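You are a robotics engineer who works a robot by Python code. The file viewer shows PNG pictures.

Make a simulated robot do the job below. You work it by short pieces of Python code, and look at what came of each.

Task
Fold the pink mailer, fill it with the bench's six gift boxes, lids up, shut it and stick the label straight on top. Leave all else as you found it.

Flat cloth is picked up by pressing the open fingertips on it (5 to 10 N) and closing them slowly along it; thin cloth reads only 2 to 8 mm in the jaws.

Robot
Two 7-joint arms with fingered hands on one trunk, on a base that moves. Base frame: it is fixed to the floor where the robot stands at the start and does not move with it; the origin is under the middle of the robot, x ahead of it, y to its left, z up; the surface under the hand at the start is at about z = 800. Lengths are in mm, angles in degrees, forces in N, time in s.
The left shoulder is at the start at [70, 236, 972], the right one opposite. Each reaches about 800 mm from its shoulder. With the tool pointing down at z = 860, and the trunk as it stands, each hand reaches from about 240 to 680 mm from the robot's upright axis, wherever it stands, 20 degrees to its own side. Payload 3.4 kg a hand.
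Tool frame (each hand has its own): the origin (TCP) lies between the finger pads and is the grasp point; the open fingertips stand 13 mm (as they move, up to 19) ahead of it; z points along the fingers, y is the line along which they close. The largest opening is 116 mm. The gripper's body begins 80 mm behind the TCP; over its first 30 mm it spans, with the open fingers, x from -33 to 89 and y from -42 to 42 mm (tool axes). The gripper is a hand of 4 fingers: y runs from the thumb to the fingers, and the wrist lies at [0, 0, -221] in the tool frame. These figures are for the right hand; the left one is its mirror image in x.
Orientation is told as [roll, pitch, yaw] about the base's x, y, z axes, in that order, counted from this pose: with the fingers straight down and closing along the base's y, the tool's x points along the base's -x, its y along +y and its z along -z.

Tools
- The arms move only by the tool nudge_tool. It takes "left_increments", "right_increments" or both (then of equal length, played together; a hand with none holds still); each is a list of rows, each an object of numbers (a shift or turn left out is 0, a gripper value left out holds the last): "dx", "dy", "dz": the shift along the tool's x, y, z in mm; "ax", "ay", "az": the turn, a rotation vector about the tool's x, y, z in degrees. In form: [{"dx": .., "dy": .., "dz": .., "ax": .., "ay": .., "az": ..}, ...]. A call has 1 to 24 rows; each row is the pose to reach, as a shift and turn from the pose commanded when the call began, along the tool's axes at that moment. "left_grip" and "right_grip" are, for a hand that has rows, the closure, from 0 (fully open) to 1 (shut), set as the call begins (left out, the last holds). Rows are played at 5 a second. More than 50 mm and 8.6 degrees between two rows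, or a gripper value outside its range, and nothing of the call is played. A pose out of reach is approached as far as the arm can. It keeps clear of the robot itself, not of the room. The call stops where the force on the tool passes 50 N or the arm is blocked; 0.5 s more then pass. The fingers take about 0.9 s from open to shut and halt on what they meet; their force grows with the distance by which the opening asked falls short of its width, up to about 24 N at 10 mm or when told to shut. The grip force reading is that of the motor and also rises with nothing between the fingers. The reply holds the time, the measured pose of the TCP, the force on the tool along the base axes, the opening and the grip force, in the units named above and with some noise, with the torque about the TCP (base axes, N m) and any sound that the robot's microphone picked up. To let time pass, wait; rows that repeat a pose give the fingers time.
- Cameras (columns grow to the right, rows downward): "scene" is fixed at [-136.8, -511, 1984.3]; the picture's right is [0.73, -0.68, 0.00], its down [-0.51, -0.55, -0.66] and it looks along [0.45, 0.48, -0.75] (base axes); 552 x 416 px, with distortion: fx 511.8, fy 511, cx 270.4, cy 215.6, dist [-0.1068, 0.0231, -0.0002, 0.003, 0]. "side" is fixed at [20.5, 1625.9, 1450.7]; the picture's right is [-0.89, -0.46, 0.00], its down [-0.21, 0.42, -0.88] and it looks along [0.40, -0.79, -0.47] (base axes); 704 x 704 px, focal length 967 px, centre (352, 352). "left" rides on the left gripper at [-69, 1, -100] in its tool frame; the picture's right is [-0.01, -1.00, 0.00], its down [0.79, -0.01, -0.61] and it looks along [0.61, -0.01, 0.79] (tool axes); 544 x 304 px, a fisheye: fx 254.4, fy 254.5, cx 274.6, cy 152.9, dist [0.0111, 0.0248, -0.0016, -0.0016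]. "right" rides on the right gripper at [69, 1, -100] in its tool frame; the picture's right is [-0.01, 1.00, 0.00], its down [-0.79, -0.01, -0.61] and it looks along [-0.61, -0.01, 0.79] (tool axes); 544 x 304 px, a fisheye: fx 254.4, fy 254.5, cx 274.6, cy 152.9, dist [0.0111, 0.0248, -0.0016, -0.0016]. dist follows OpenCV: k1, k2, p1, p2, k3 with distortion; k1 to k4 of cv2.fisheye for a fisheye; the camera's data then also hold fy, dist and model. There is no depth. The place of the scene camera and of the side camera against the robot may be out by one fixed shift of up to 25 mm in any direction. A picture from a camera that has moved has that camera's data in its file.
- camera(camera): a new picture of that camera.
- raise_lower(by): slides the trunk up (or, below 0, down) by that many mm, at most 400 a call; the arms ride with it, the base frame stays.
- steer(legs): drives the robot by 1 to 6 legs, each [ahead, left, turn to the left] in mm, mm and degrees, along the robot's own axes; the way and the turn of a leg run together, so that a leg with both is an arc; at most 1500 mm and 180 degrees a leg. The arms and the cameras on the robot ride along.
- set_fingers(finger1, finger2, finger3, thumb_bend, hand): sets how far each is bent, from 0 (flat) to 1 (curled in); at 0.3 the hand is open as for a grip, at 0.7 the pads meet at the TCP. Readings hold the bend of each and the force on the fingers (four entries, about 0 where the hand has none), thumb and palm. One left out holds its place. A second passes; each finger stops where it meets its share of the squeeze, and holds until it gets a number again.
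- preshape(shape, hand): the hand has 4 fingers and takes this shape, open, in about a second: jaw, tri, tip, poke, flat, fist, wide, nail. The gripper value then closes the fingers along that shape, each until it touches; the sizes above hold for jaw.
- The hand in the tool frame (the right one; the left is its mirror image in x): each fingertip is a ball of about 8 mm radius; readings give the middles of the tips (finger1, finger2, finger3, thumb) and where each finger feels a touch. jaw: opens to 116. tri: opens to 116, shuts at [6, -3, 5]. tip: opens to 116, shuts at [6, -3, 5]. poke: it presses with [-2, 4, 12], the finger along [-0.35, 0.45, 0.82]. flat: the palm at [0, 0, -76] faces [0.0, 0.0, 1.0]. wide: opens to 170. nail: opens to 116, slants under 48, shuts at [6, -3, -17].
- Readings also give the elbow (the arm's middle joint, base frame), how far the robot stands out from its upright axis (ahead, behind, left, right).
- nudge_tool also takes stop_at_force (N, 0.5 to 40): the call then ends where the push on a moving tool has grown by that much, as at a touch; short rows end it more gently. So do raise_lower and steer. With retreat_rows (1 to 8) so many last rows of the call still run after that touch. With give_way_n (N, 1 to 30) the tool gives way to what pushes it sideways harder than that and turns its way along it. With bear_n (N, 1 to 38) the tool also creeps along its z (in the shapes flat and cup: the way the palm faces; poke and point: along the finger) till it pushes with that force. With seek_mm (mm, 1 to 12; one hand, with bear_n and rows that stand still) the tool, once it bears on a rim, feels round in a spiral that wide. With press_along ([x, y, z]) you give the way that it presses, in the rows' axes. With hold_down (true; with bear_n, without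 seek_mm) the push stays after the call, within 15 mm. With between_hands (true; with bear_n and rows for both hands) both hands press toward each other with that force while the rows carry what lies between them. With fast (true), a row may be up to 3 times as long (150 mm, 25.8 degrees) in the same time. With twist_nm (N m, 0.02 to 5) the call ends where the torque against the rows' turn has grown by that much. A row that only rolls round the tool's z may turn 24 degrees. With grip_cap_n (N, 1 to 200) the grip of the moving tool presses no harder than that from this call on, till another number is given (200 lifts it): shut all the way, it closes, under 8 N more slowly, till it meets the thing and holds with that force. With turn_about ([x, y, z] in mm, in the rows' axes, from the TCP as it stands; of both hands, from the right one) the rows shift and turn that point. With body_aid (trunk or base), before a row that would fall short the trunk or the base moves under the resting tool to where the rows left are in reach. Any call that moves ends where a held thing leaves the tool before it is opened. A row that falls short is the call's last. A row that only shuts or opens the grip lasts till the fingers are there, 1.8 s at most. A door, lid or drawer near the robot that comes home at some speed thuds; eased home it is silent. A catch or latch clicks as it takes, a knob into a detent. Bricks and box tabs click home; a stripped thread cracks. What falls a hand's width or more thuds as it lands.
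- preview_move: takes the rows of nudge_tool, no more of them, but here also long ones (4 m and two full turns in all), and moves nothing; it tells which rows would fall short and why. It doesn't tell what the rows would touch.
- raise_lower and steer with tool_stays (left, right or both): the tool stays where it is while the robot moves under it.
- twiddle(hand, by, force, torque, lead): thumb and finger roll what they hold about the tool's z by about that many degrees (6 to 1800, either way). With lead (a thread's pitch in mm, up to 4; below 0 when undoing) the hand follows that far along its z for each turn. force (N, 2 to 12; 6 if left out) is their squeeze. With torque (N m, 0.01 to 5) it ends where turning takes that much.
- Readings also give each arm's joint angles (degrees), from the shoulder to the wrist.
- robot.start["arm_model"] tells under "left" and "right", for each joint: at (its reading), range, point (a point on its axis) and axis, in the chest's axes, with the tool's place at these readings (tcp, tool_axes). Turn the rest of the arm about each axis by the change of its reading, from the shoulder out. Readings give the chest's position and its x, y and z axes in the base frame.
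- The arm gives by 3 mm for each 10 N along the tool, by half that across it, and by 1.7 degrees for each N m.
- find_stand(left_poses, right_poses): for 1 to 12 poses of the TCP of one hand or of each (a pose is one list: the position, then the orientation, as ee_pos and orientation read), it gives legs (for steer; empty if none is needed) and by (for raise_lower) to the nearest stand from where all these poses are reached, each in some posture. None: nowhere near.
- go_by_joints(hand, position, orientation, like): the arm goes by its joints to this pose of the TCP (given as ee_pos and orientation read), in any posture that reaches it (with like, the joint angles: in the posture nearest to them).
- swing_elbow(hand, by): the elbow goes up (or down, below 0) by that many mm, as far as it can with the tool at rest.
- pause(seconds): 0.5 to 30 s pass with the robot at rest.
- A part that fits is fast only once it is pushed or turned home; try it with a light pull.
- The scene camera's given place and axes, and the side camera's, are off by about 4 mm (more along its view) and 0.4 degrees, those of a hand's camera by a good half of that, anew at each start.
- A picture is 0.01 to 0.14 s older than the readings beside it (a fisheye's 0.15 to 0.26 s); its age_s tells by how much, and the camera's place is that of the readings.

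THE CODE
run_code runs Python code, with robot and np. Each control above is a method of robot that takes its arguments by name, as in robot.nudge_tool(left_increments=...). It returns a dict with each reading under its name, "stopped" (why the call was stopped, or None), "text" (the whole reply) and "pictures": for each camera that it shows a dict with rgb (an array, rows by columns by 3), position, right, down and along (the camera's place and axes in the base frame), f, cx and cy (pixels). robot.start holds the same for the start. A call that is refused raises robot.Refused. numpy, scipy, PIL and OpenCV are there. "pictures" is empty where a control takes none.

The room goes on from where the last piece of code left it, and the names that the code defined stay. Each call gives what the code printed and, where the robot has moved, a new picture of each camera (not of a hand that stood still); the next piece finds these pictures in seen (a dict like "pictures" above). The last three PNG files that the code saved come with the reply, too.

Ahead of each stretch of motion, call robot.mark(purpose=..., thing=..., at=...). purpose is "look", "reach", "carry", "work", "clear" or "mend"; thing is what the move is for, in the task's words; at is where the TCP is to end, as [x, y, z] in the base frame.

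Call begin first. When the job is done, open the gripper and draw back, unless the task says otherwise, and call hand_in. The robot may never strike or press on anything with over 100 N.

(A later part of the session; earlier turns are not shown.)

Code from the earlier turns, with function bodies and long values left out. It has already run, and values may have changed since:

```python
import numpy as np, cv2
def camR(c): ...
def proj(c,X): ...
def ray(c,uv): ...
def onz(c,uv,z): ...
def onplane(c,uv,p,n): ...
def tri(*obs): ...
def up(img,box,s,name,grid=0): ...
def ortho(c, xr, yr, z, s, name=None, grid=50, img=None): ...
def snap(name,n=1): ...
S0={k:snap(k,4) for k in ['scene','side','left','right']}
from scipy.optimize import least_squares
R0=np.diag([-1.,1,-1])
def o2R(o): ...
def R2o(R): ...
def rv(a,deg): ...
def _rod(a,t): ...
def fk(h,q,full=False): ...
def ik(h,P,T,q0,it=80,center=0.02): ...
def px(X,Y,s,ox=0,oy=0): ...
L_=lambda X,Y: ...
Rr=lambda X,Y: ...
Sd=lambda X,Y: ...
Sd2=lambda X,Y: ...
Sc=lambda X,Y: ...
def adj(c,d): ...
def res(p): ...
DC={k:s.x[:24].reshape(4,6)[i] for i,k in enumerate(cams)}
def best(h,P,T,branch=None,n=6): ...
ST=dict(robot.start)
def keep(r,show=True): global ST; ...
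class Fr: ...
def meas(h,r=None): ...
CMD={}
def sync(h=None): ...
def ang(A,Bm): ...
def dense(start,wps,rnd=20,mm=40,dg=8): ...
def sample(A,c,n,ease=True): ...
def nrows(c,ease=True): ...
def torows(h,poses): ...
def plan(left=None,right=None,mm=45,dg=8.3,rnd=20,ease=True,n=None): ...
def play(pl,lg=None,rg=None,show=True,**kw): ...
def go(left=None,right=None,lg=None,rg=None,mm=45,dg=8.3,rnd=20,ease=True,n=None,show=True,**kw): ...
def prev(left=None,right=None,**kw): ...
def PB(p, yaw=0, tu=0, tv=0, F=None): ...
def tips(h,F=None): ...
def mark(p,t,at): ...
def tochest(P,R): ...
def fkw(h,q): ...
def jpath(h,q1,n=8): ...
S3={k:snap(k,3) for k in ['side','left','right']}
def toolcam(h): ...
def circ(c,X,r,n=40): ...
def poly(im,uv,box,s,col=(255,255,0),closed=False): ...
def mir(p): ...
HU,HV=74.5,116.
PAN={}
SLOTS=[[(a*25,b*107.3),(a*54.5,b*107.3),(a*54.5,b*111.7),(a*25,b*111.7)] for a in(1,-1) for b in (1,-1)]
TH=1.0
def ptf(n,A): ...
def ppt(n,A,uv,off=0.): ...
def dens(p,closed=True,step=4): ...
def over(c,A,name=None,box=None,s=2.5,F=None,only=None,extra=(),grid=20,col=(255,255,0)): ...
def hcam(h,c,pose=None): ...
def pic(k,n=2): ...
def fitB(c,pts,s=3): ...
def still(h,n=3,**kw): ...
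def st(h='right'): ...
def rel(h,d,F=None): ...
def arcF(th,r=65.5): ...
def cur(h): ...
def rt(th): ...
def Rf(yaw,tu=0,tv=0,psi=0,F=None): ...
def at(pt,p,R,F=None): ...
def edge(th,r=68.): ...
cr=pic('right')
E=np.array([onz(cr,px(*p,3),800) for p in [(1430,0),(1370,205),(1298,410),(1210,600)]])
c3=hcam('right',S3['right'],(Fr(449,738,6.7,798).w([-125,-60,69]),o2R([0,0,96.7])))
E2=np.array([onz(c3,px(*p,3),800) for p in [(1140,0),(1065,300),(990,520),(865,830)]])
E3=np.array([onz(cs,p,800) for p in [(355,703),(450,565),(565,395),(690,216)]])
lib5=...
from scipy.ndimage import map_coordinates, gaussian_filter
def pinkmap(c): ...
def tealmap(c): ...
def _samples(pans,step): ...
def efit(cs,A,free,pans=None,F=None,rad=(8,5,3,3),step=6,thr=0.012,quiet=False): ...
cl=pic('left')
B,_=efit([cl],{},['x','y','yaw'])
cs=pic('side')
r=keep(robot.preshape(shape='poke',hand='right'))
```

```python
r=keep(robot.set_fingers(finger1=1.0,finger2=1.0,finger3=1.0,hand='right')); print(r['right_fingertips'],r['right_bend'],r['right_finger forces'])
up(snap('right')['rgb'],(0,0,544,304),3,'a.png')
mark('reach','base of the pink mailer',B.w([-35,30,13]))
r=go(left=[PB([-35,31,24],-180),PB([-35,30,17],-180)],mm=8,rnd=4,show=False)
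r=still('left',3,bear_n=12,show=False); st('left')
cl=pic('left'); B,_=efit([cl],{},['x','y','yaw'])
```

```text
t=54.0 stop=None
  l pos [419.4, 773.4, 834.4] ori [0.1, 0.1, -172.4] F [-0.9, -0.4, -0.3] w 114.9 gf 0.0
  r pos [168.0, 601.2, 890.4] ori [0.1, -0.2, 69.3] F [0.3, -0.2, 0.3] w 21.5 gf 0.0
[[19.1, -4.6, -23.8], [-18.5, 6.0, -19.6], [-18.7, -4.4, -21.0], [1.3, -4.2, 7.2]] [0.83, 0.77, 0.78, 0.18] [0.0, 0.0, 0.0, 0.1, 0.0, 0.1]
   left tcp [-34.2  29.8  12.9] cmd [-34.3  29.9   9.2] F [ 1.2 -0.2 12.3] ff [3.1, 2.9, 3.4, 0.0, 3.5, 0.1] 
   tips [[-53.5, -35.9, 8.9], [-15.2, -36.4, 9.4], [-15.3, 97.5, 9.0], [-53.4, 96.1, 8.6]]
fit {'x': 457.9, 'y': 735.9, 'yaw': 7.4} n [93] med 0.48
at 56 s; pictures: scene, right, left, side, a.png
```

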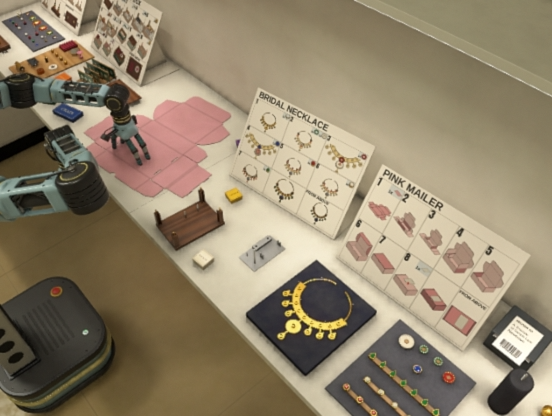

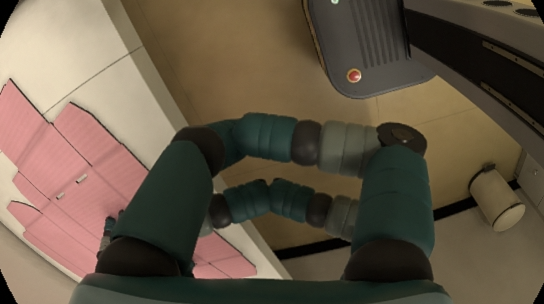

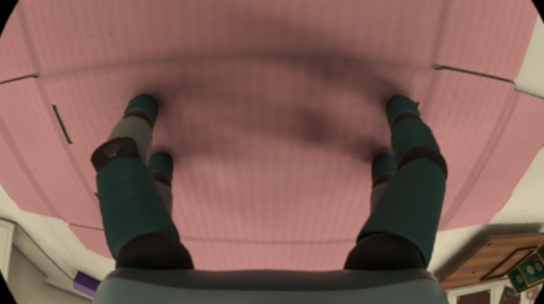

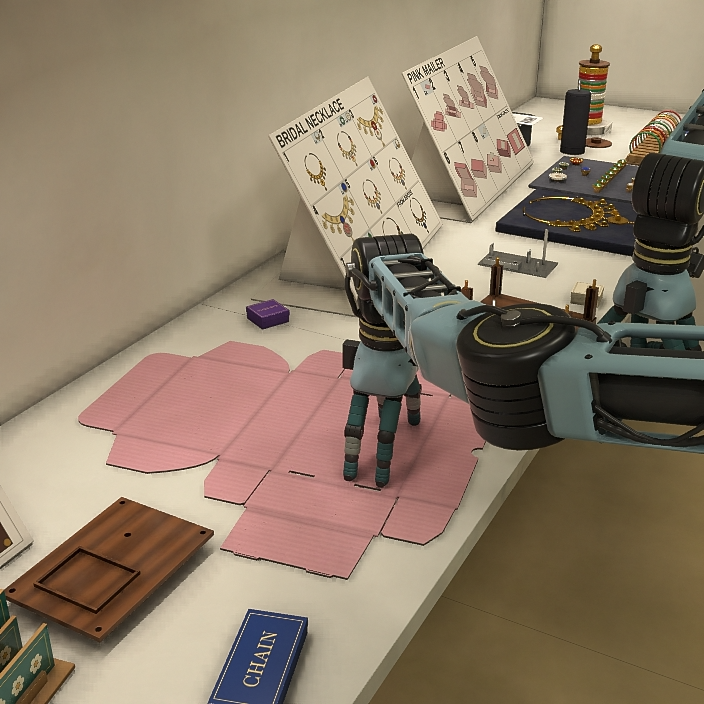

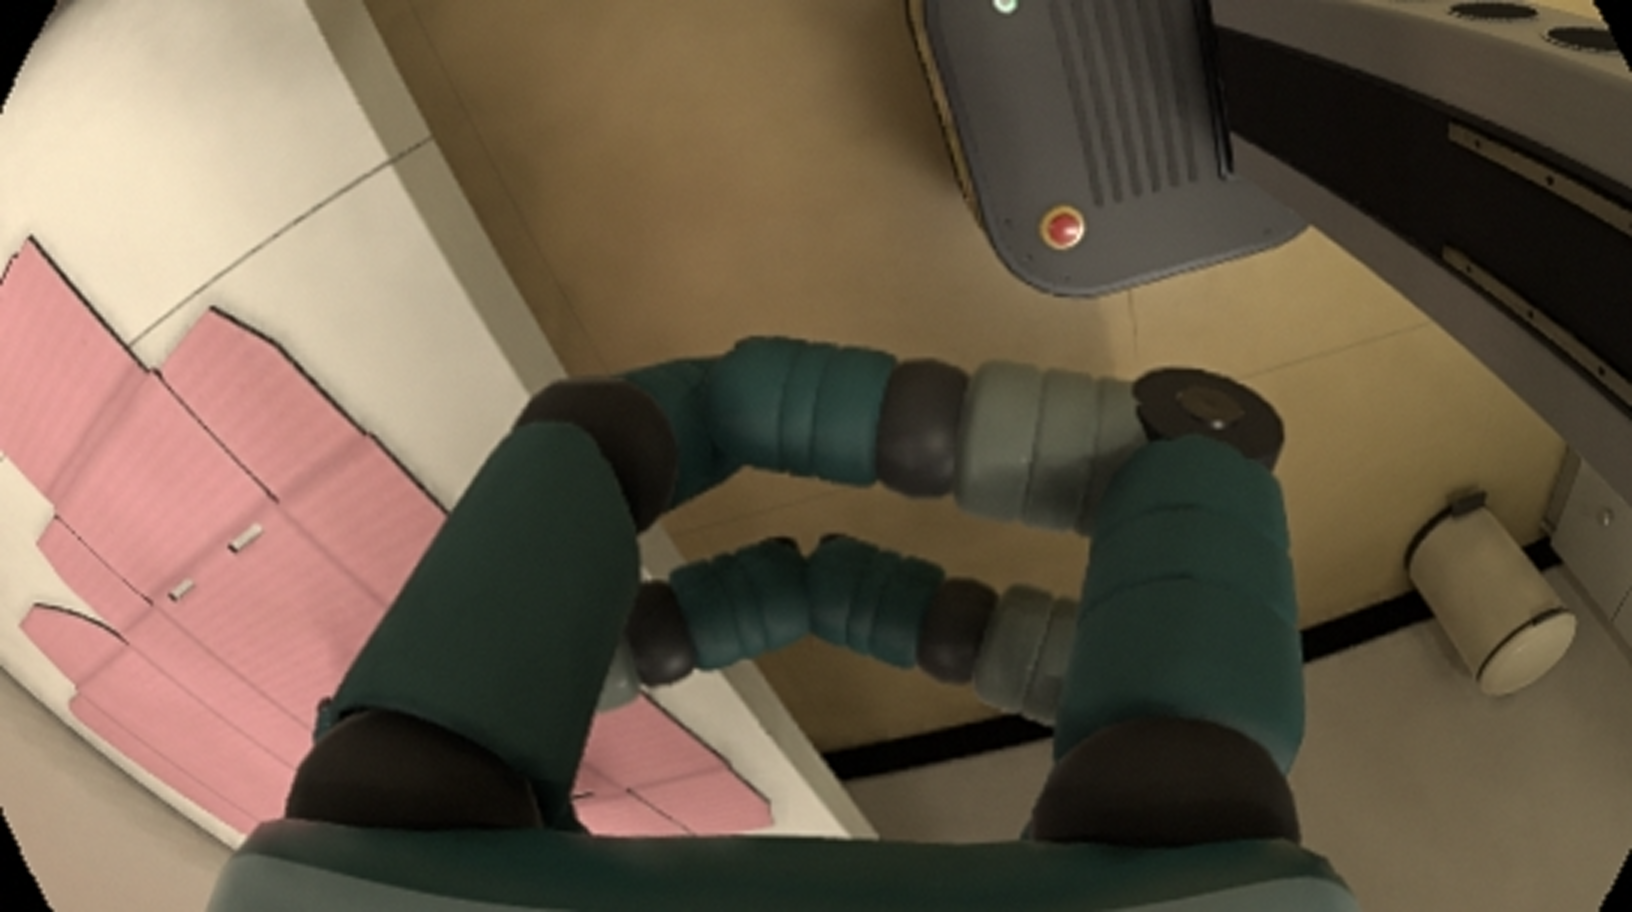

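```python
def moved(pose,F0,F1): return F1.w(F0.l(pose[0])),F1.R@F0.R.T@pose[1]
B2=Fr(307.5,747,-1.45,800.)
tgt=moved(CMD['left'],B,B2)
mark('carry','pink mailer, to the bench edge',tgt[0])
r=go(left=[tgt],mm=14,show=False); B=B2; st('left')
cl=pic('left'); efit([cl],{},['x','y','yaw']); efit([pic('side')],{},['x','y','yaw'],rad=(12,8,5,3))
over(cl,{},'a.png',s=3);
```

```text
left tcp [-30.6  30.7  14. ] cmd [-33.4  32.2   9.2] F [ 4.2  0.  10.9] ff [3.6, 2.3, 2.5, 0.1, 2.6, 0.0] 
   tips [[-48.4, -36.3, 8.6], [-9.5, -34.9, 9.7], [-12.6, 97.8, 9.7], [-50.3, 96.0, 9.0]]
fit {'x': 314.1, 'y': 748.6, 'yaw': -0.4} n [79] med 0.74
fit {'x': 311.7, 'y': 752.7, 'yaw': -0.1} n [263] med 0.51
at 59 s; pictures: scene, left, side, a.png
```

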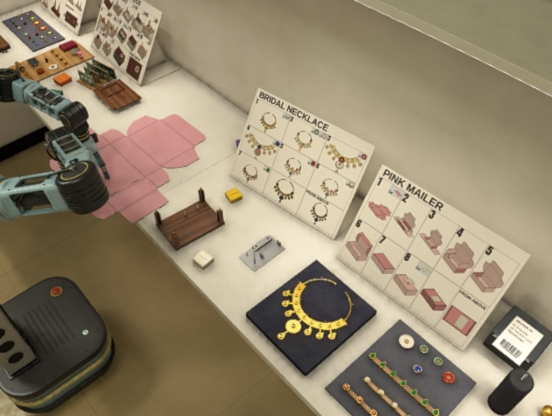

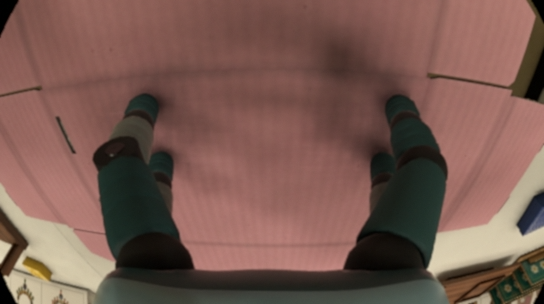

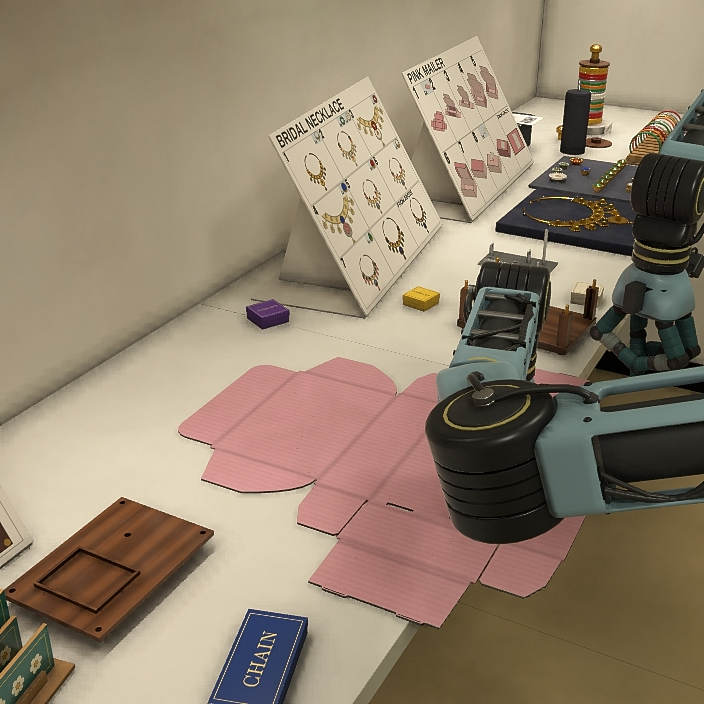

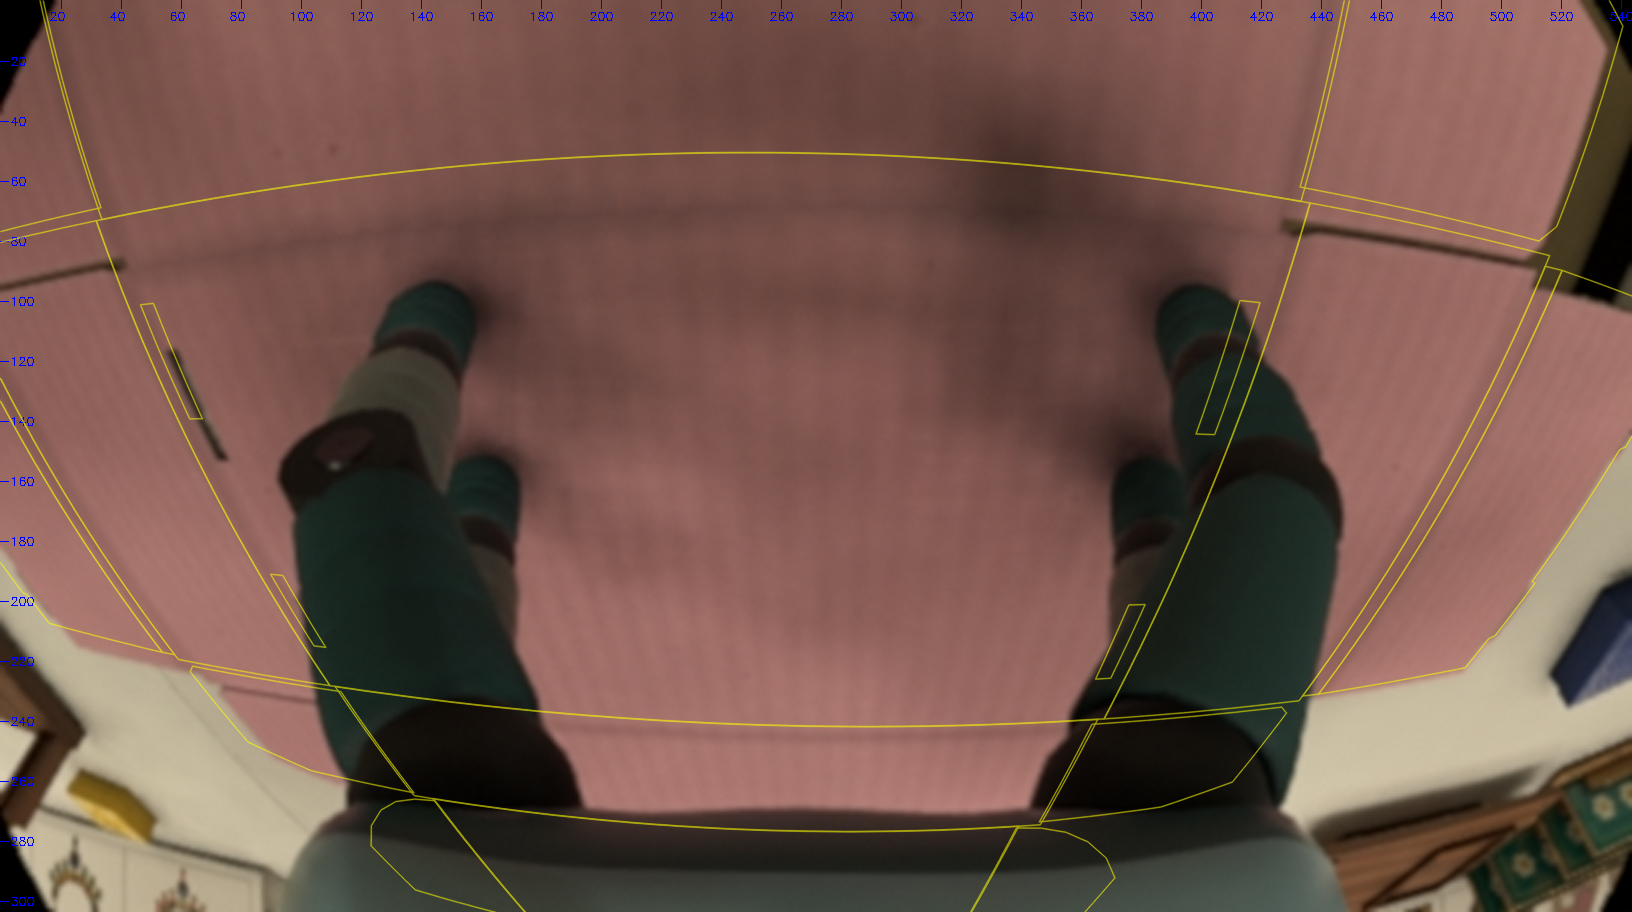

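```python
DC['side']=DC['side']+np.array([7.5,-7.7,-0.5,0,0,0]); DC['scene']=DC['scene']+np.array([6.7,1,0,0,0,0])
B=Fr(318.5,746,-0.2,800.)
efit([pic('left')],{},['x','y','yaw']); efit([pic('scene')],{},['x','y','yaw']); Bs,_=efit([pic('side')],{},['x','y','yaw']); efit([pic('right')],{},['x','y','yaw'])
def Rh(h,t,F=None,flip=False):
    h=np.radians(h); t=np.radians(t)
    z=np.array([np.sin(t)*np.cos(h),np.sin(t)*np.sin(h),-np.cos(t)]); y=np.array([-np.cos(t)*np.cos(h),-np.cos(t)*np.sin(h),-np.sin(t)])
    if flip: y=-y
    return (F or B).R@np.array([np.cross(y,z),y,z]).T
def chk(h,poses,every=1):
    q=np.array(ST[h+'_joint angles'],float)
    for i,(P,R) in enumerate(poses):
        q,e,m=ik(h,*tochest(P,R),q,it=25,center=.01)
        if i%every==0 or e>1 or i==len(poses)-1: 
            pts=fkw(h,q)[2]; print(i,q.round().astype(int),'err',round(e,1),'marg',round(m),'elbow',B.l(pts[3]).round(),'wrist',B.l(pts[5]).round())
B3=Fr(307.5,746,-1.45,800.)
f1=np.array([19,66,5.]); f2=np.array([-19,66,5.])
def wingpose(th,ph,r=100,n=-17,v=-134,F=B3):
    Q=rv([0,1,0],-th); p=np.array([HU,0,1])+Q@np.array([r,0,n])+[0,v,0]
    return at(f2,p,F.R@rv([0,1,0],-ph)@F.R.T@Rh(62,62,F),F)
appr=[at(f2,[60,-215,95],Rh(35,35,B3),B3),at(f2,[155,-168,30],Rh(62,62,B3),B3)]
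ps=plan(right=appr)['right']+[wingpose(t,max(0,t-15)*.65) for t in range(15,125,10)]
chk('right',ps,2)
prev(right=appr+[wingpose(t,max(0,t-15)*.65) for t in range(15,125,20)])
```

```text
fit {'x': 314.3, 'y': 748.5, 'yaw': -0.4} n [81] med 0.81
fit {'x': 317.1, 'y': 747.7, 'yaw': -0.4} n [257] med 0.25
fit {'x': 318.8, 'y': 745.8, 'yaw': -0.1} n [265] med 0.49
fit {'x': 320.7, 'y': 745.9, 'yaw': -0.4} n [253] med 0.53
0 [ 108   55 -111  138  -89   78   97] err 0.0 marg 6 elbow [-223. -440.  372.] wrist [-142. -152.  315.]
2 [ 100   60 -101  133  -98   79   77] err 0.0 marg 11 elbow [-236. -454.  348.] wrist [-114. -176.  322.]
4 [  94   63  -95  126 -103   73   55] err 0.0 marg 18 elbow [-247. -462.  333.] wrist [ -81. -207.  324.]
6 [  89   64  -89  117 -103   64   32] err 0.0 marg 27 elbow [-252. -465.  322.] wrist [ -42. -244.  322.]
8 [ 82  63 -84 106 -97  52   6] err 0.0 marg 38 elbow [-248. -462.  308.] wrist [  -3. -281.  306.]
10 [ 72  59 -78  95 -81  40 -22] err 0.0 marg 49 elbow [-240. -453.  279.] wrist [  27. -307.  257.]
12 [ 61  51 -68  79 -61  41 -57] err 0.0 marg 65 elbow [-222. -427.  240.] wrist [  64. -325.  207.]
14 [ 59  39 -66  66 -59  42 -66] err 0.0 marg 62 elbow [-192. -384.  218.] wrist [  96. -294.  175.]
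16 [ 54  48 -62  84 -61  31 -70] err 0.0 marg 60 elbow [-226. -419.  217.] wrist [  51. -293.  191.]
18 [ 45  56 -56  99 -61  21 -79] err 0.0 marg 45 elbow [-263. -444.  213.] wrist [   0. -292.  194.]
20 [ 25  59 -40 111 -57  15 -98] err 0.0 marg 33 elbow [-309. -455.  193.] wrist [ -53. -291.  182.]
22 [  -2   48  -16  119  -59   20 -119] err 0.0 marg 25 elbow [-374. -427.  136.] wrist [-103. -290.  154.]
24 [ -18   23    0  122  -65   39 -139] err 0.0 marg 22 elbow [-444. -336.   77.] wrist [-145. -289.  112.]
22 rows; every row is in reach
right fingertips at the last pose, as now bent (base frame): [[298.0, 602.0, 964.0], [294.0, 618.0, 929.0], [285.0, 622.0, 935.0], [311.0, 635.0, 956.0]]
at 59 s; pictures: scene, side
```

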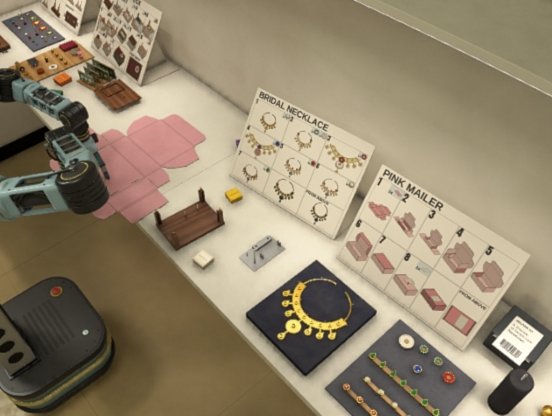

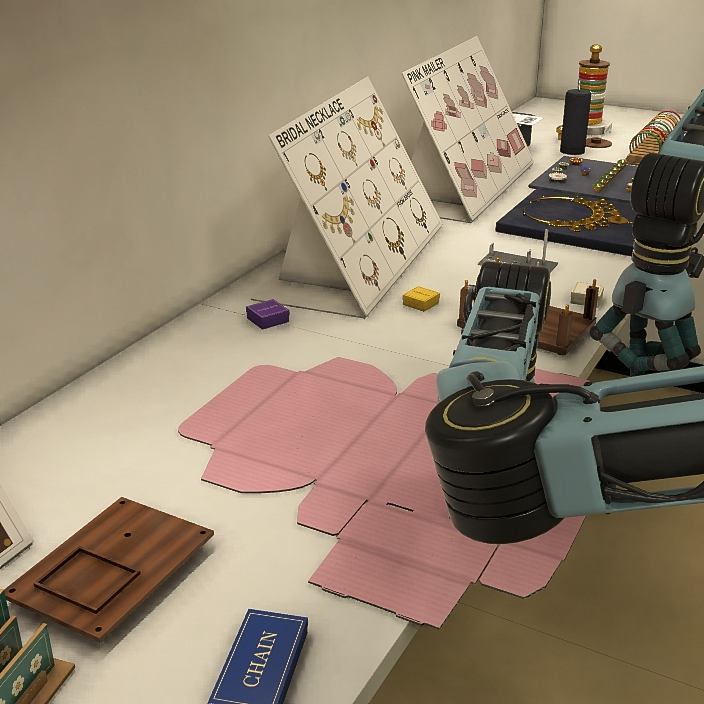

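```python
mark('reach','lid of the pink mailer',appr[-1][0])
r=keep(robot.preshape(shape='jaw',hand='right'),False); print(r['right_fingertips'])
L0=moved(CMD['left'],Fr(316,746,-0.4,800.),B3); L0=(L0[0],CMD['left'][1]@np.eye(3)); L0=moved(CMD['left'],Fr(316,746,-0.7,800.),B3)
EDGE=np.array([272.5,746,800.])
def saw(pose,a):
    Q=B3.R@rv([0,1,0],-a)@B3.R.T; return EDGE+Q@(pose[0]-EDGE),Q@pose[1]
pl=plan(right=appr); n=len(pl['right']); k=5
pl['left']=plan(left=[L0],n=k)['left']+[saw(L0,12*(i+1)/(n-k)) for i in range(n-k)]
mark('work','tip the pink mailer to raise its lid',saw(L0,12)[0])
r=play(pl,show=False); B=B3; st('left'); st('right')
up(snap('right')['rgb'],(0,0,544,304),3,'a.png');
```

```text
[[18.5, 60.1, 5.3], [-19.3, 61.3, 6.9], [-19.3, -61.4, 6.0], [16.7, -62.8, 5.6]]
   left tcp [-42.4  32.8  13.2] cmd [-43.2  33.5   7.7] F [-0.9  2.  13.8] ff [5.0, 2.4, 3.5, 0.0, 1.9, 0.0] 
   tips [[-60.6, -33.1, 4.5], [-23.0, -32.9, 13.2], [-23.4, 98.9, 13.2], [-59.6, 98.8, 5.2]]
   right tcp [ 183.  -153.7   93.2] cmd [ 184.3 -153.5   90.6] F [-0.2 -0.1 -0.3] ff [0.1, 0.1, 0.0, 0.0, 0.0, 0.0] 
   tips [[188.2, -186.1, 33.3], [153.5, -168.5, 31.3], [182.0, -114.3, 149.5], [216.0, -132.2, 148.9]]
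at 63 s; pictures: scene, right, left, side, a.png
```

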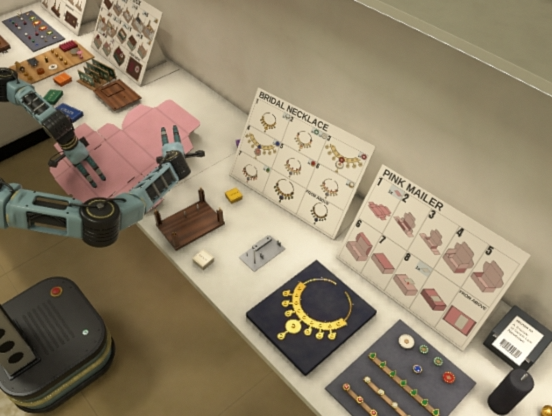

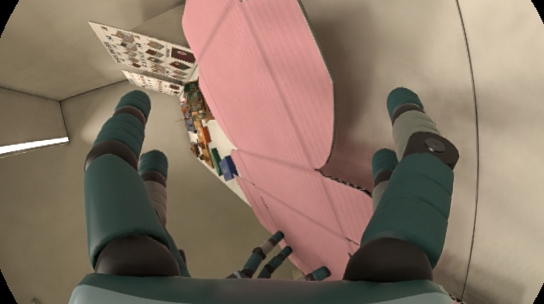

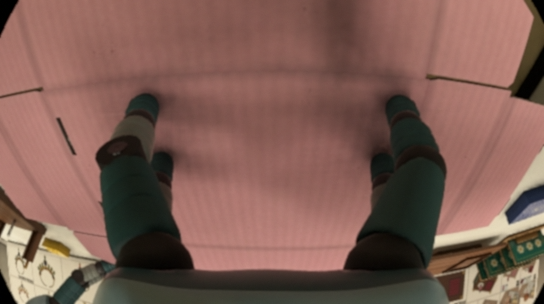

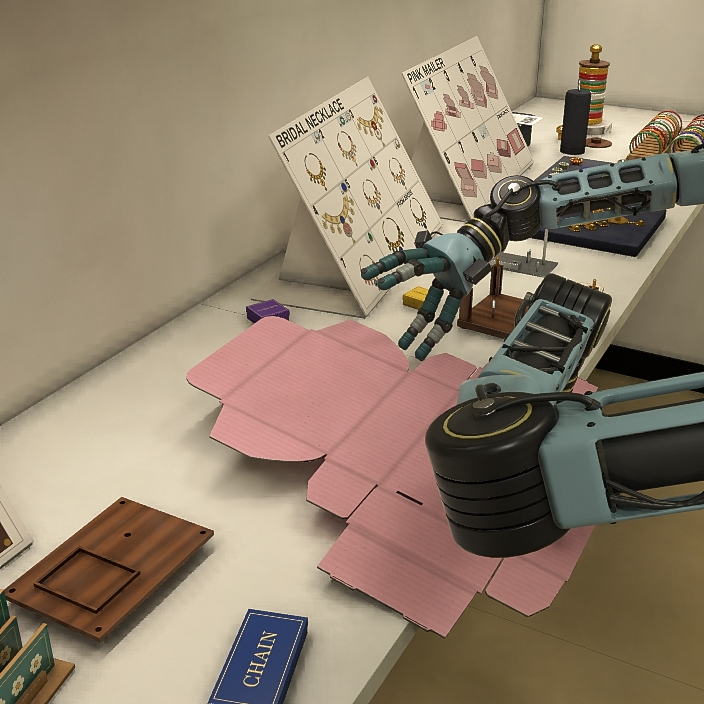

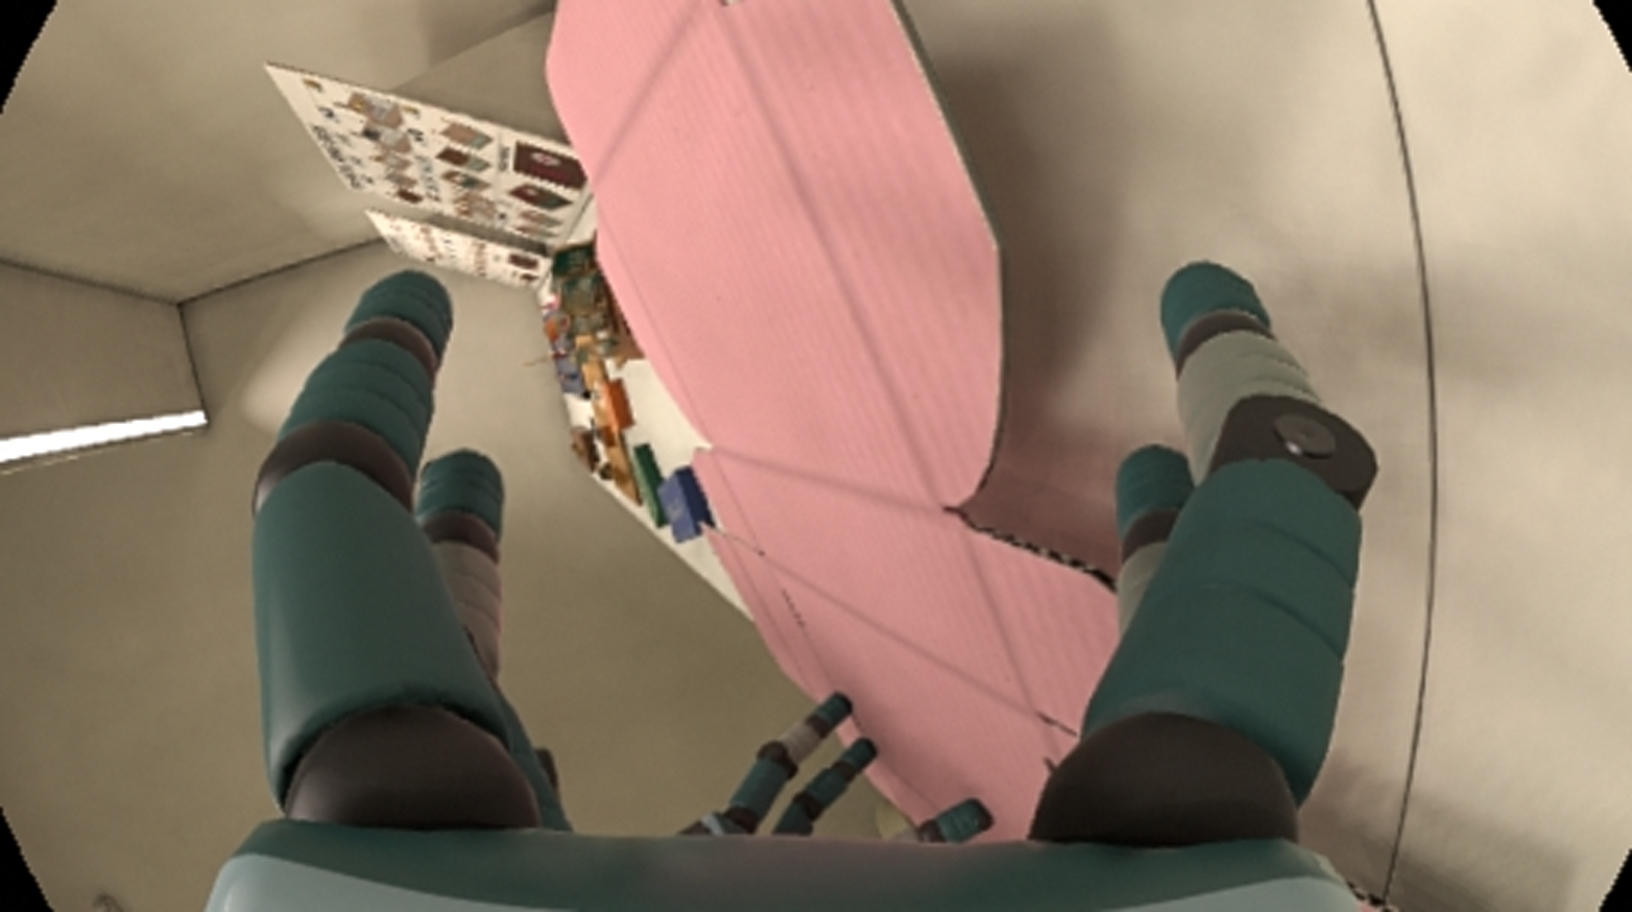

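```python
_ptf=ptf
def ptf(n,A):
    par,p,ax,_=PAN[n]
    if par is None:
        Q=rv([0,1,0],-A.get('saw',0)); e=np.array([-35.,0,0]); return Q,e-Q@e
    R,t=ptf(par,A); p=np.array([p[0],p[1],TH]); Ri=rv([ax[0],ax[1],0],A.get(n,0))
    return R@Ri,R@(p-Ri@p)+t
cs=[pic('side'),pic('scene'),pic('right')]
B,A=efit(cs[:2],{'saw':12,'K':-2},['x','y','yaw','saw','K'],rad=(10,6,4,3))
efit(cs[2:],A,['x','y','K'],pans=['wR','ekR','T','lid','K'])
print(ppt('wR',A,[(163,-138),(182,-152),(207,-164.5)],-1).round(1))
over(cs[2],A,'a.png',s=2.5);
```

```text
fit {'x': 308.8, 'y': 746.1, 'yaw': -0.7, 'saw': 12.9, 'K': -1.6} n [293, 248] med 0.52
fit {'x': 310.7, 'y': 745.9, 'K': -1.0} n [51] med 0.27
[[ 158.5 -138.    41.8]
 [ 177.1 -152.    45.5]
 [ 201.6 -164.5   50.4]]
at 63 s; pictures: a.png
```

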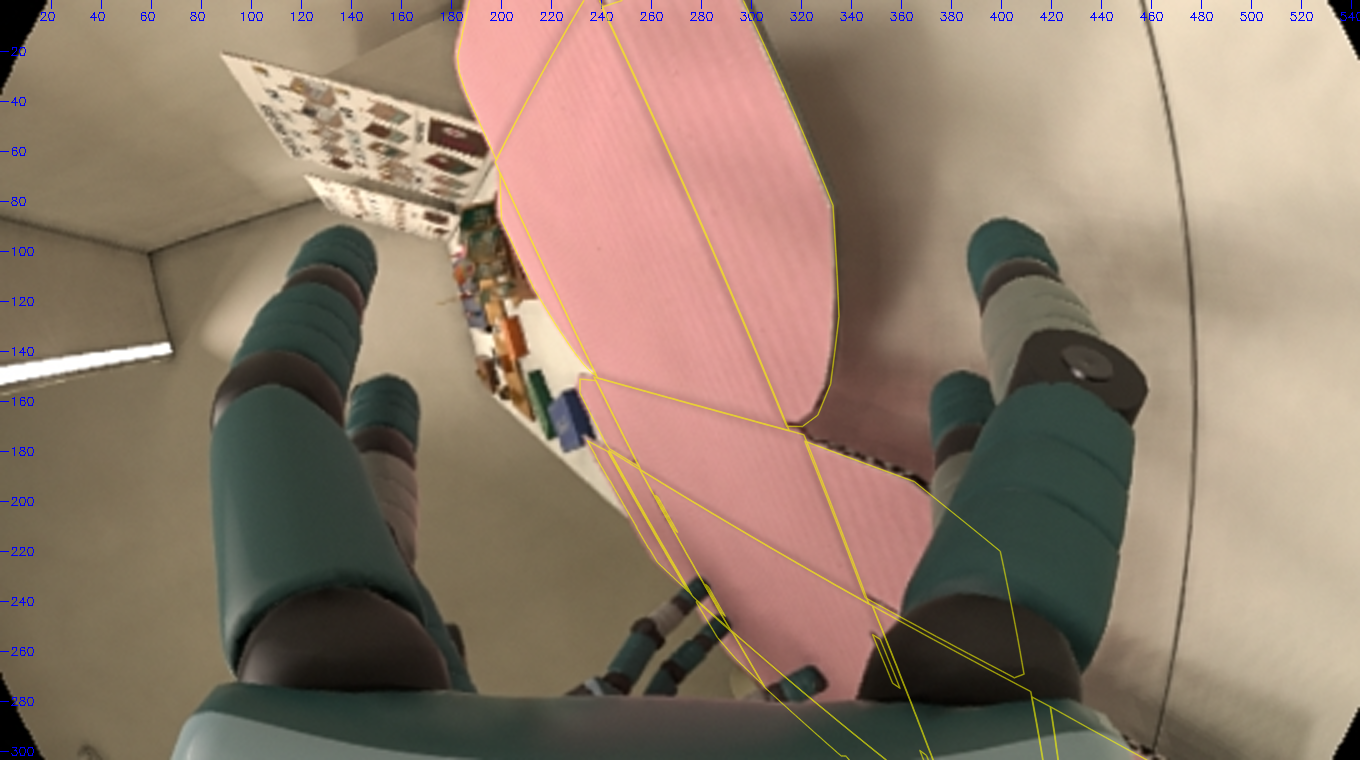

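```python
mark('reach','lid of the pink mailer',at(f2,[177,-129,22],Rh(62,62))[0])
r=go(right=[at(f2,[163,-155,21],Rh(62,62)),at(f2,[177,-129,22],Rh(62,62))],mm=14,rnd=6,show=False); st('right')
lf=np.array([-19,0,5.])   # middle of the left hand's near row of tips
RLh=Rf(-180,0,-22)
mark('reach','base of the pink mailer',at(lf,[10,33,10],RLh)[0])
r=go(left=[rel('left',[0,0,22]),at(lf,[8,33,36],RLh),at(lf,[10,33,14],RLh)],mm=20,rnd=8,show=False); st('left')
def along(h,d): return (CMD[h][1].T@B.R@np.asarray(d,float)).round(4).tolist()
mark('work','hold the pink mailer down',at(lf,[10,33,10],RLh)[0])
r=still('left',4,bear_n=24,hold_down=True,press_along=along('left',[0,0,-1]),show=False); st('left'); st('right')
cs=[pic('side'),pic('scene'),pic('right')]
B,A=efit(cs[:2],{'saw':0,'K':20},['x','y','yaw','K','lid','wR'],rad=(10,6,4,3))
over(cs[2],A,'a.png',s=2.5);
```

```text
right tcp [ 205.6 -115.3   82.2] cmd [ 206.3 -114.5   82.6] F [-1.4 -1.4 -0.2] ff [0.0, 1.5, 0.0, 0.1, 0.0, 0.1] 
   tips [[210.6, -147.7, 22.3], [175.8, -132.0, 19.6], [204.8, -75.9, 138.5], [238.7, -93.8, 137.8]]
   left tcp [26.2 33.6 25.8] cmd [25.7 33.  25.8] F [-0.3  0.2 -0.2] ff [0.0, 0.0, 0.0, 0.0, 0.0, 0.0] 
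   tips [[10.0, -32.2, 13.1], [45.6, -32.5, 27.8], [46.3, 100.1, 27.7], [11.8, 100.2, 15.0]]
   left tcp [25.5 32.3 20.7] cmd [26.2 32.  14.5] F [ 3.3  1.9 22.9] ff [12.7, 0.0, 0.1, 0.0, 10.8, 0.1] 
   tips [[8.9, -34.1, 10.1], [45.0, -33.8, 23.5], [45.5, 98.8, 21.7], [10.5, 99.3, 10.8]]
   right tcp [ 205.2 -113.4   82.7] cmd [ 206.3 -114.5   82.6] F [0.4 0.5 0.3] ff [0.0, 0.1, 0.1, 0.0, 0.0, 0.0] 
   tips [[210.1, -145.5, 22.6], [175.9, -128.8, 21.9], [204.4, -74.2, 139.2], [238.4, -92.2, 138.4]]
fit {'x': 310.3, 'y': 746.9, 'yaw': 2.5, 'K': 32.7, 'lid': -11.2, 'wR': 122.1} n [138, 179] med 1.35
at 68 s; pictures: scene, right, left, side, a.png
```

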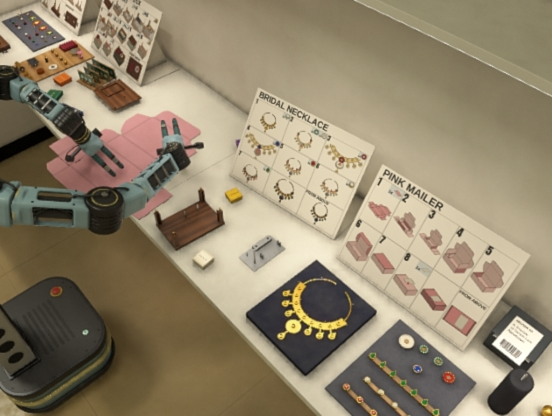

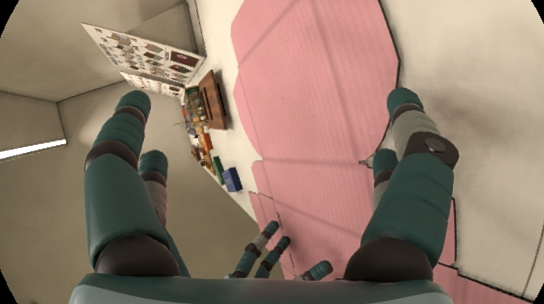

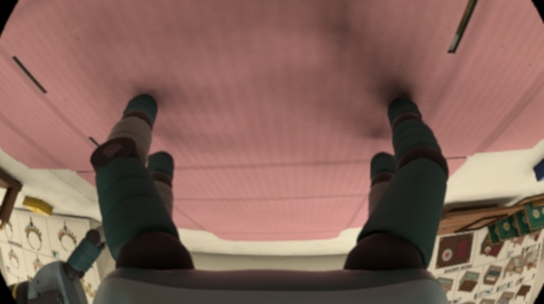

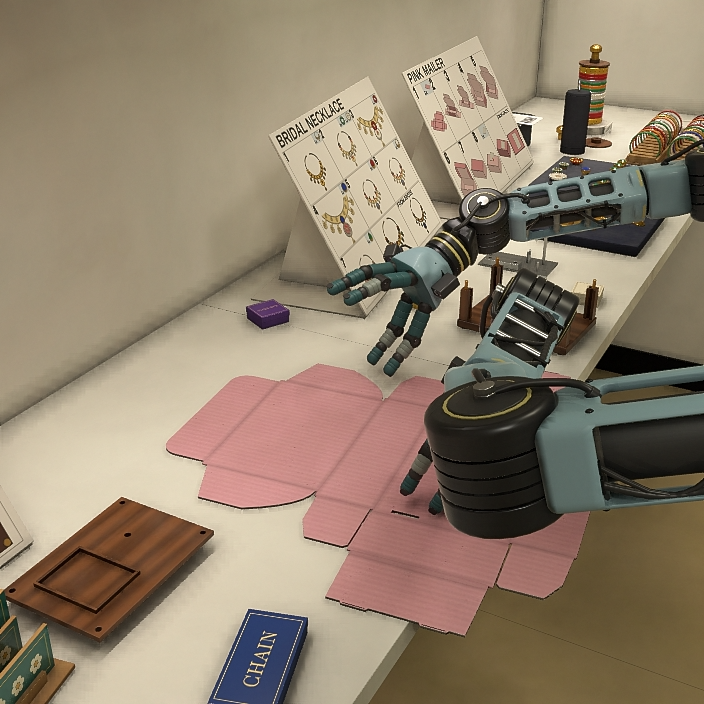

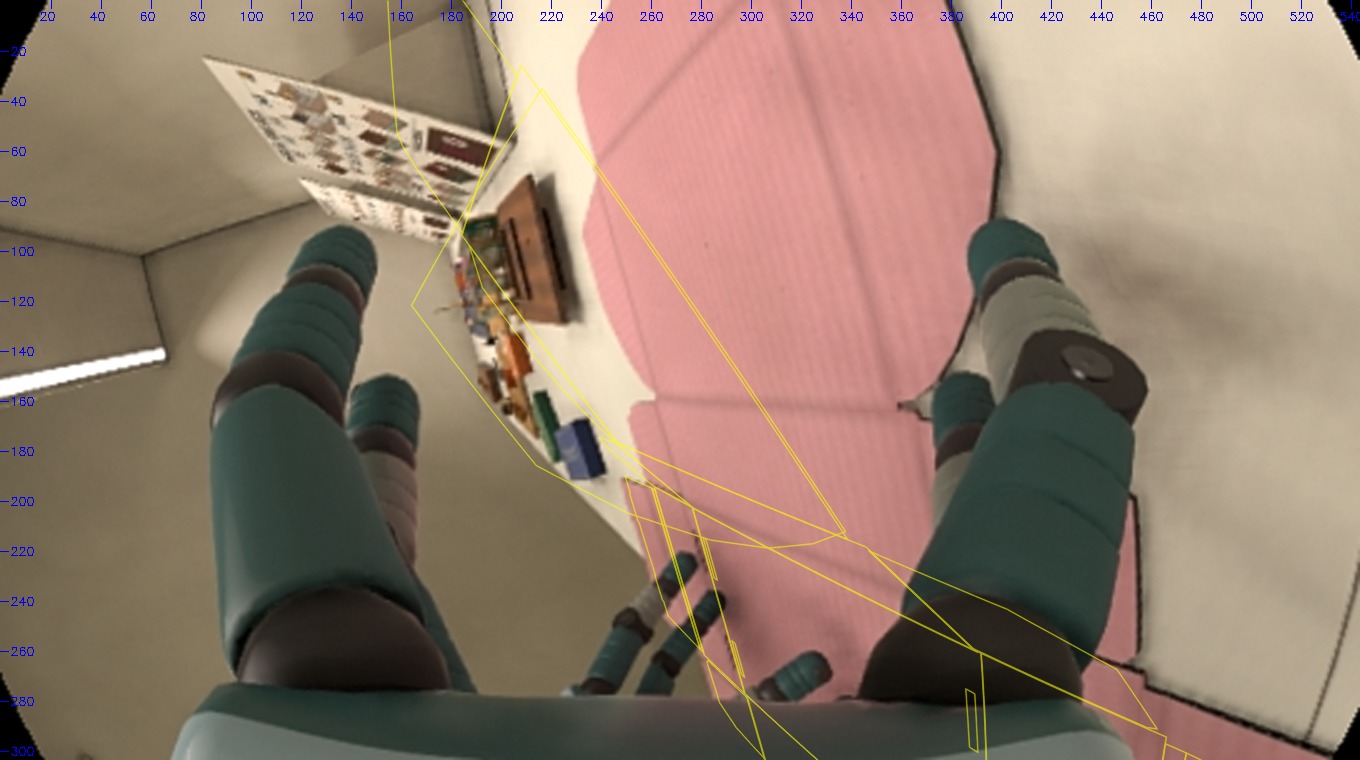

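```python
Bold=Fr(308.8,746.1,-0.7,800.)
for y0 in (3,6):
    Bn,A=efit(cs[:2],{},['x','y','yaw'],F=Fr(309,752,y0,800.),rad=(14,10,6,4,3))
B=Bn
efit([cs[2]],{},['x','y','yaw']); efit([pic('left')],{},['x','y','yaw'])
st('left'); print(B.l(np.array([[272.5+(y-746)*.0253,y,800] for y in (490,746,1000)])).round())
over(cs[0],{},'a.png',box=(140,330,640,670),s=3);
```

```text
fit {'x': 318.7, 'y': 751.4, 'yaw': 5.4} n [270, 268] med 0.52
fit {'x': 318.8, 'y': 751.3, 'yaw': 5.4} n [271, 268] med 0.52
fit {'x': 318.9, 'y': 753.0, 'yaw': 5.2} n [173] med 1.02
fit {'x': 325.4, 'y': 755.6, 'yaw': 5.2} n [127] med 0.83
   left tcp [18.4 25.2 20.7] cmd [19.  24.8 14.5] F [ 3.5  1.6 22.9] ff [12.7, 0.0, 0.1, 0.0, 10.8, 0.1] 
   tips [[-5.2, -39.1, 10.1], [30.7, -42.6, 23.5], [45.3, 89.2, 21.7], [10.5, 93.4, 10.8]]
[[ -77. -255.    0.]
 [ -47.   -1.    0.]
 [ -16.  251.    0.]]
at 68 s; pictures: a.png
```

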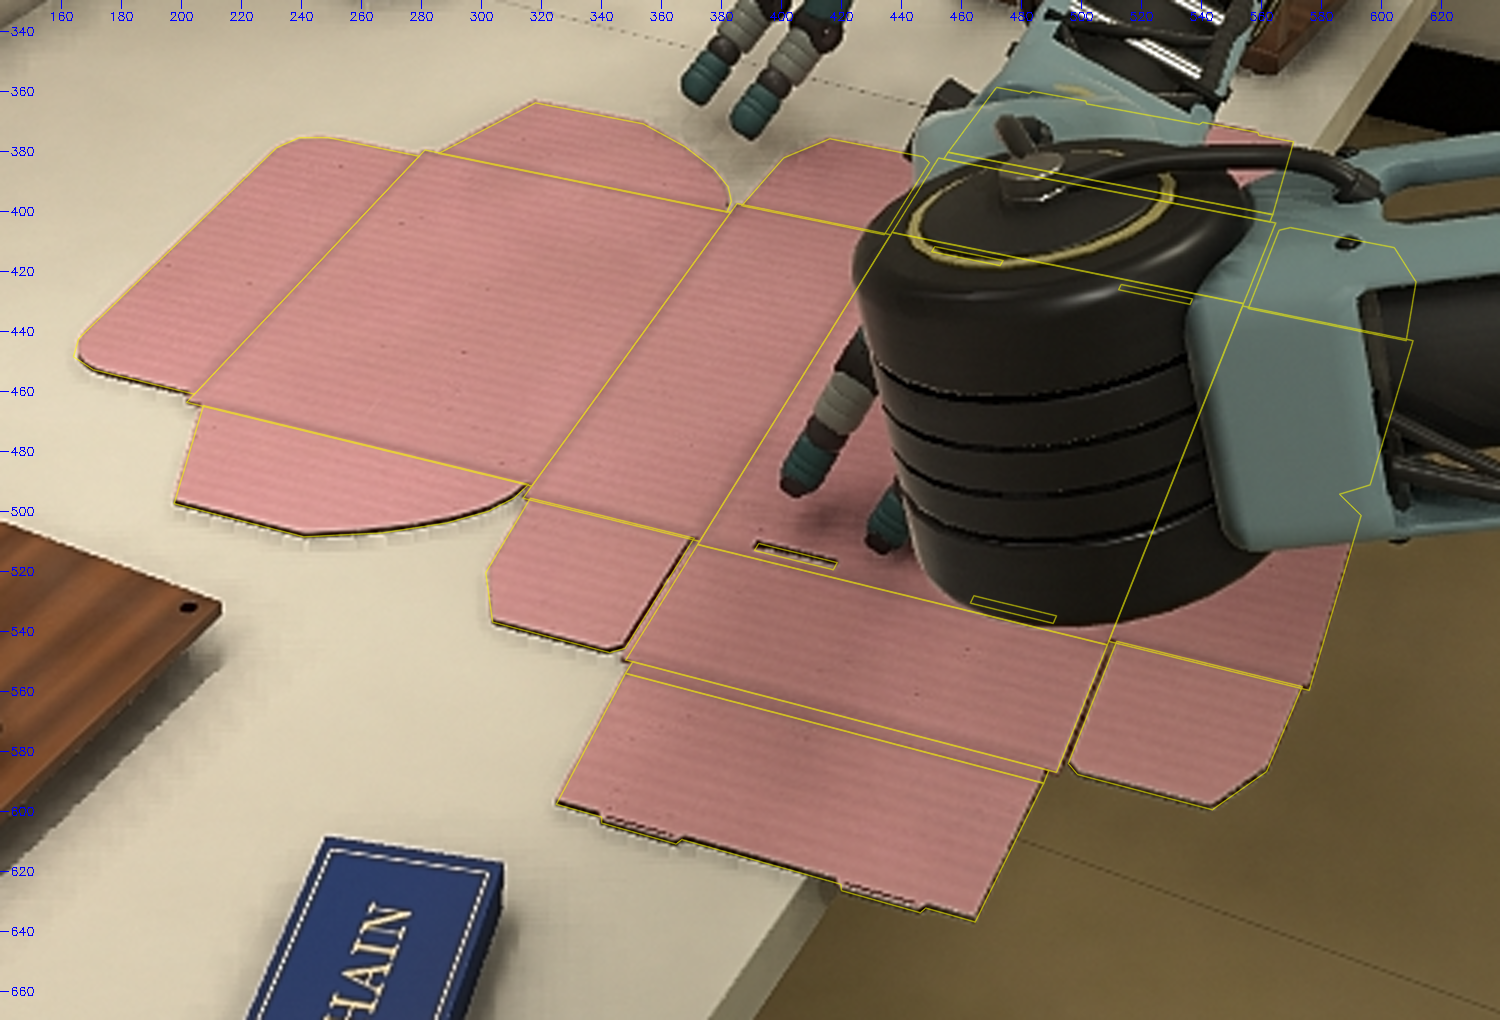

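```python
B4=Fr(250.5,746,-1.45,800.)
Pm,Rm=CMD['left']; row=Pm+Rm@lf
Rl=Bold.R@rv([0,0,1],-180)@R0
Plev=row+Bold.R@np.array([19+2,0,0]); Plev[2]=809.3
Llev=(Plev,Rl); L4=moved(Llev,B,B4)
Lp=[at(lf,Bold.l(row)*[1,1,0]+[2*s,0,4.3*s+Bold.l(row)[2]*(1-s)],Bold.R@rv([0,1,0],-22*(1-s))@rv([0,0,1],-180)@R0,Bold) for s in (.2,.45,.7,.9,1)]
sv=CMD['left']; CMD['left']=Llev; Lp+=plan(left=[L4],n=7)['left']; CMD['left']=sv
Lp+=[saw(L4,a) for a in (2,5,8,11,14,16)]
RF=Rh(66,72,B4)
Rp=plan(right=[at(f2,[150,-180,26],Rh(62,64,Bold),Bold),at(f2,[170,-200,30],Rh(64,68,B4),B4),at(f2,[160,-170,22],RF,B4)],n=len(Lp),rnd=10)['right']
for i in (0,4,8,11,17): print(B4.l(Rp[i][0]+Rp[i][1]@f2).round(),B4.l(Rp[i][0]+Rp[i][1]@f1).round())
chk('right',Rp,6); chk('left',Lp,6)
```

```text
[ 235. -129.   22.] [ 269. -146.   22.]
[ 221. -157.   24.] [ 255. -174.   24.]
[ 203. -181.   27.] [ 237. -198.   27.]
[ 183. -192.   29.] [ 217. -209.   29.]
[ 160. -170.   22.] [ 195. -185.   22.]
0 [ 70  40 -82  65 -43  39 -72] err 0.0 marg 63 elbow [-220. -373.  249.] wrist [  70. -306.  186.]
6 [ 62  48 -71  72 -47  43 -72] err 0.0 marg 70 elbow [-255. -399.  235.] wrist [  42. -348.  185.]
12 [ 52  57 -61  81 -44  44 -77] err 0.0 marg 63 elbow [-298. -423.  226.] wrist [  -0. -379.  178.]
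17 [ 44  56 -55  84 -42  43 -82] err 0.0 marg 60 elbow [-308. -420.  208.] wrist [ -13. -364.  155.]
0 [ 75  24 -91 102  58 -82  -9] err 0.0 marg 33 elbow [-100.  330.  256.] wrist [-46.  32. 225.]
6 [ 79  19 -93  88  80 -83 -22] err 0.0 marg 32 elbow [-93. 309. 271.] wrist [  7.  24. 231.]
12 [ 81  22 -96 101  78 -82 -16] err 0.0 marg 33 elbow [-94. 321. 278.] wrist [-49.  23. 231.]
17 [  81   24 -100  113   61  -81   -3] err 0.0 marg 31 elbow [-96. 330. 277.] wrist [-105.   30.  222.]
at 68 s; pictures: none, as the robot has not moved
```

```python
mark('mend','tip the pink mailer to raise its lid',Lp[-1][0])
r=play({'left':Lp,'right':Rp},show=False); B=B4; st('left'); st('right')
SAWU=22.
def ptf(n,A):
    par,p,ax,_=PAN[n]
    if par is None:
        Q=rv([0,1,0],-A.get('saw',0)); e=np.array([SAWU,0,0]); return Q,e-Q@e
    R,t=ptf(par,A); p=np.array([p[0],p[1],TH]); Ri=rv([ax[0],ax[1],0],A.get(n,0))
    return R@Ri,R@(p-Ri@p)+t
cs=[pic('side'),pic('scene'),pic('right')]
Bm,A=efit(cs[:2],{'saw':16,'K':-1.5},['x','y','yaw','saw','K'],rad=(12,8,4,3))
print(B.l(Bm.w(ppt('wR',A,[(163,-138),(182,-152),(207,-164.5)],-1))).round(1), B.l(Bm.w(ppt('ekR',A,[(138,-159),(124.5,-183)],-1))).round(1))
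over(cs[2],A,'a.png',s=2.5,F=Bm);
```

```text
left tcp [21.7 24.  13.4] cmd [21.5 24.3  9.5] F [ 3.6  1.3 20.7] ff [5.7, 3.0, 3.8, 0.0, 6.2, 0.0] 
   tips [[-2.0, -40.0, 2.6], [34.6, -43.6, 13.4], [48.7, 88.6, 15.7], [12.7, 91.8, 5.1]]
   right tcp [ 182.2 -162.7   87. ] cmd [ 183.7 -163.4   86.3] F [-0.7 -0.4  0. ] ff [0.0, 0.1, 0.0, 0.0, 0.1, 0.0] 
   tips [[193.6, -184.6, 23.3], [158.5, -170.2, 22.4], [174.5, -133.1, 148.5], [209.7, -148.4, 147.8]]
fit {'x': 255.0, 'y': 744.3, 'yaw': -1.6, 'saw': 15.7, 'K': -0.9} n [297, 231] med 0.7
[[ 162.4 -139.9   36.8]
 [ 180.7 -153.9   41.6]
 [ 204.9 -166.5   48. ]] [[ 138.2 -160.8   30.4]
 [ 125.1 -184.8   26.9]]
at 72 s; pictures: scene, right, left, side, a.png
```

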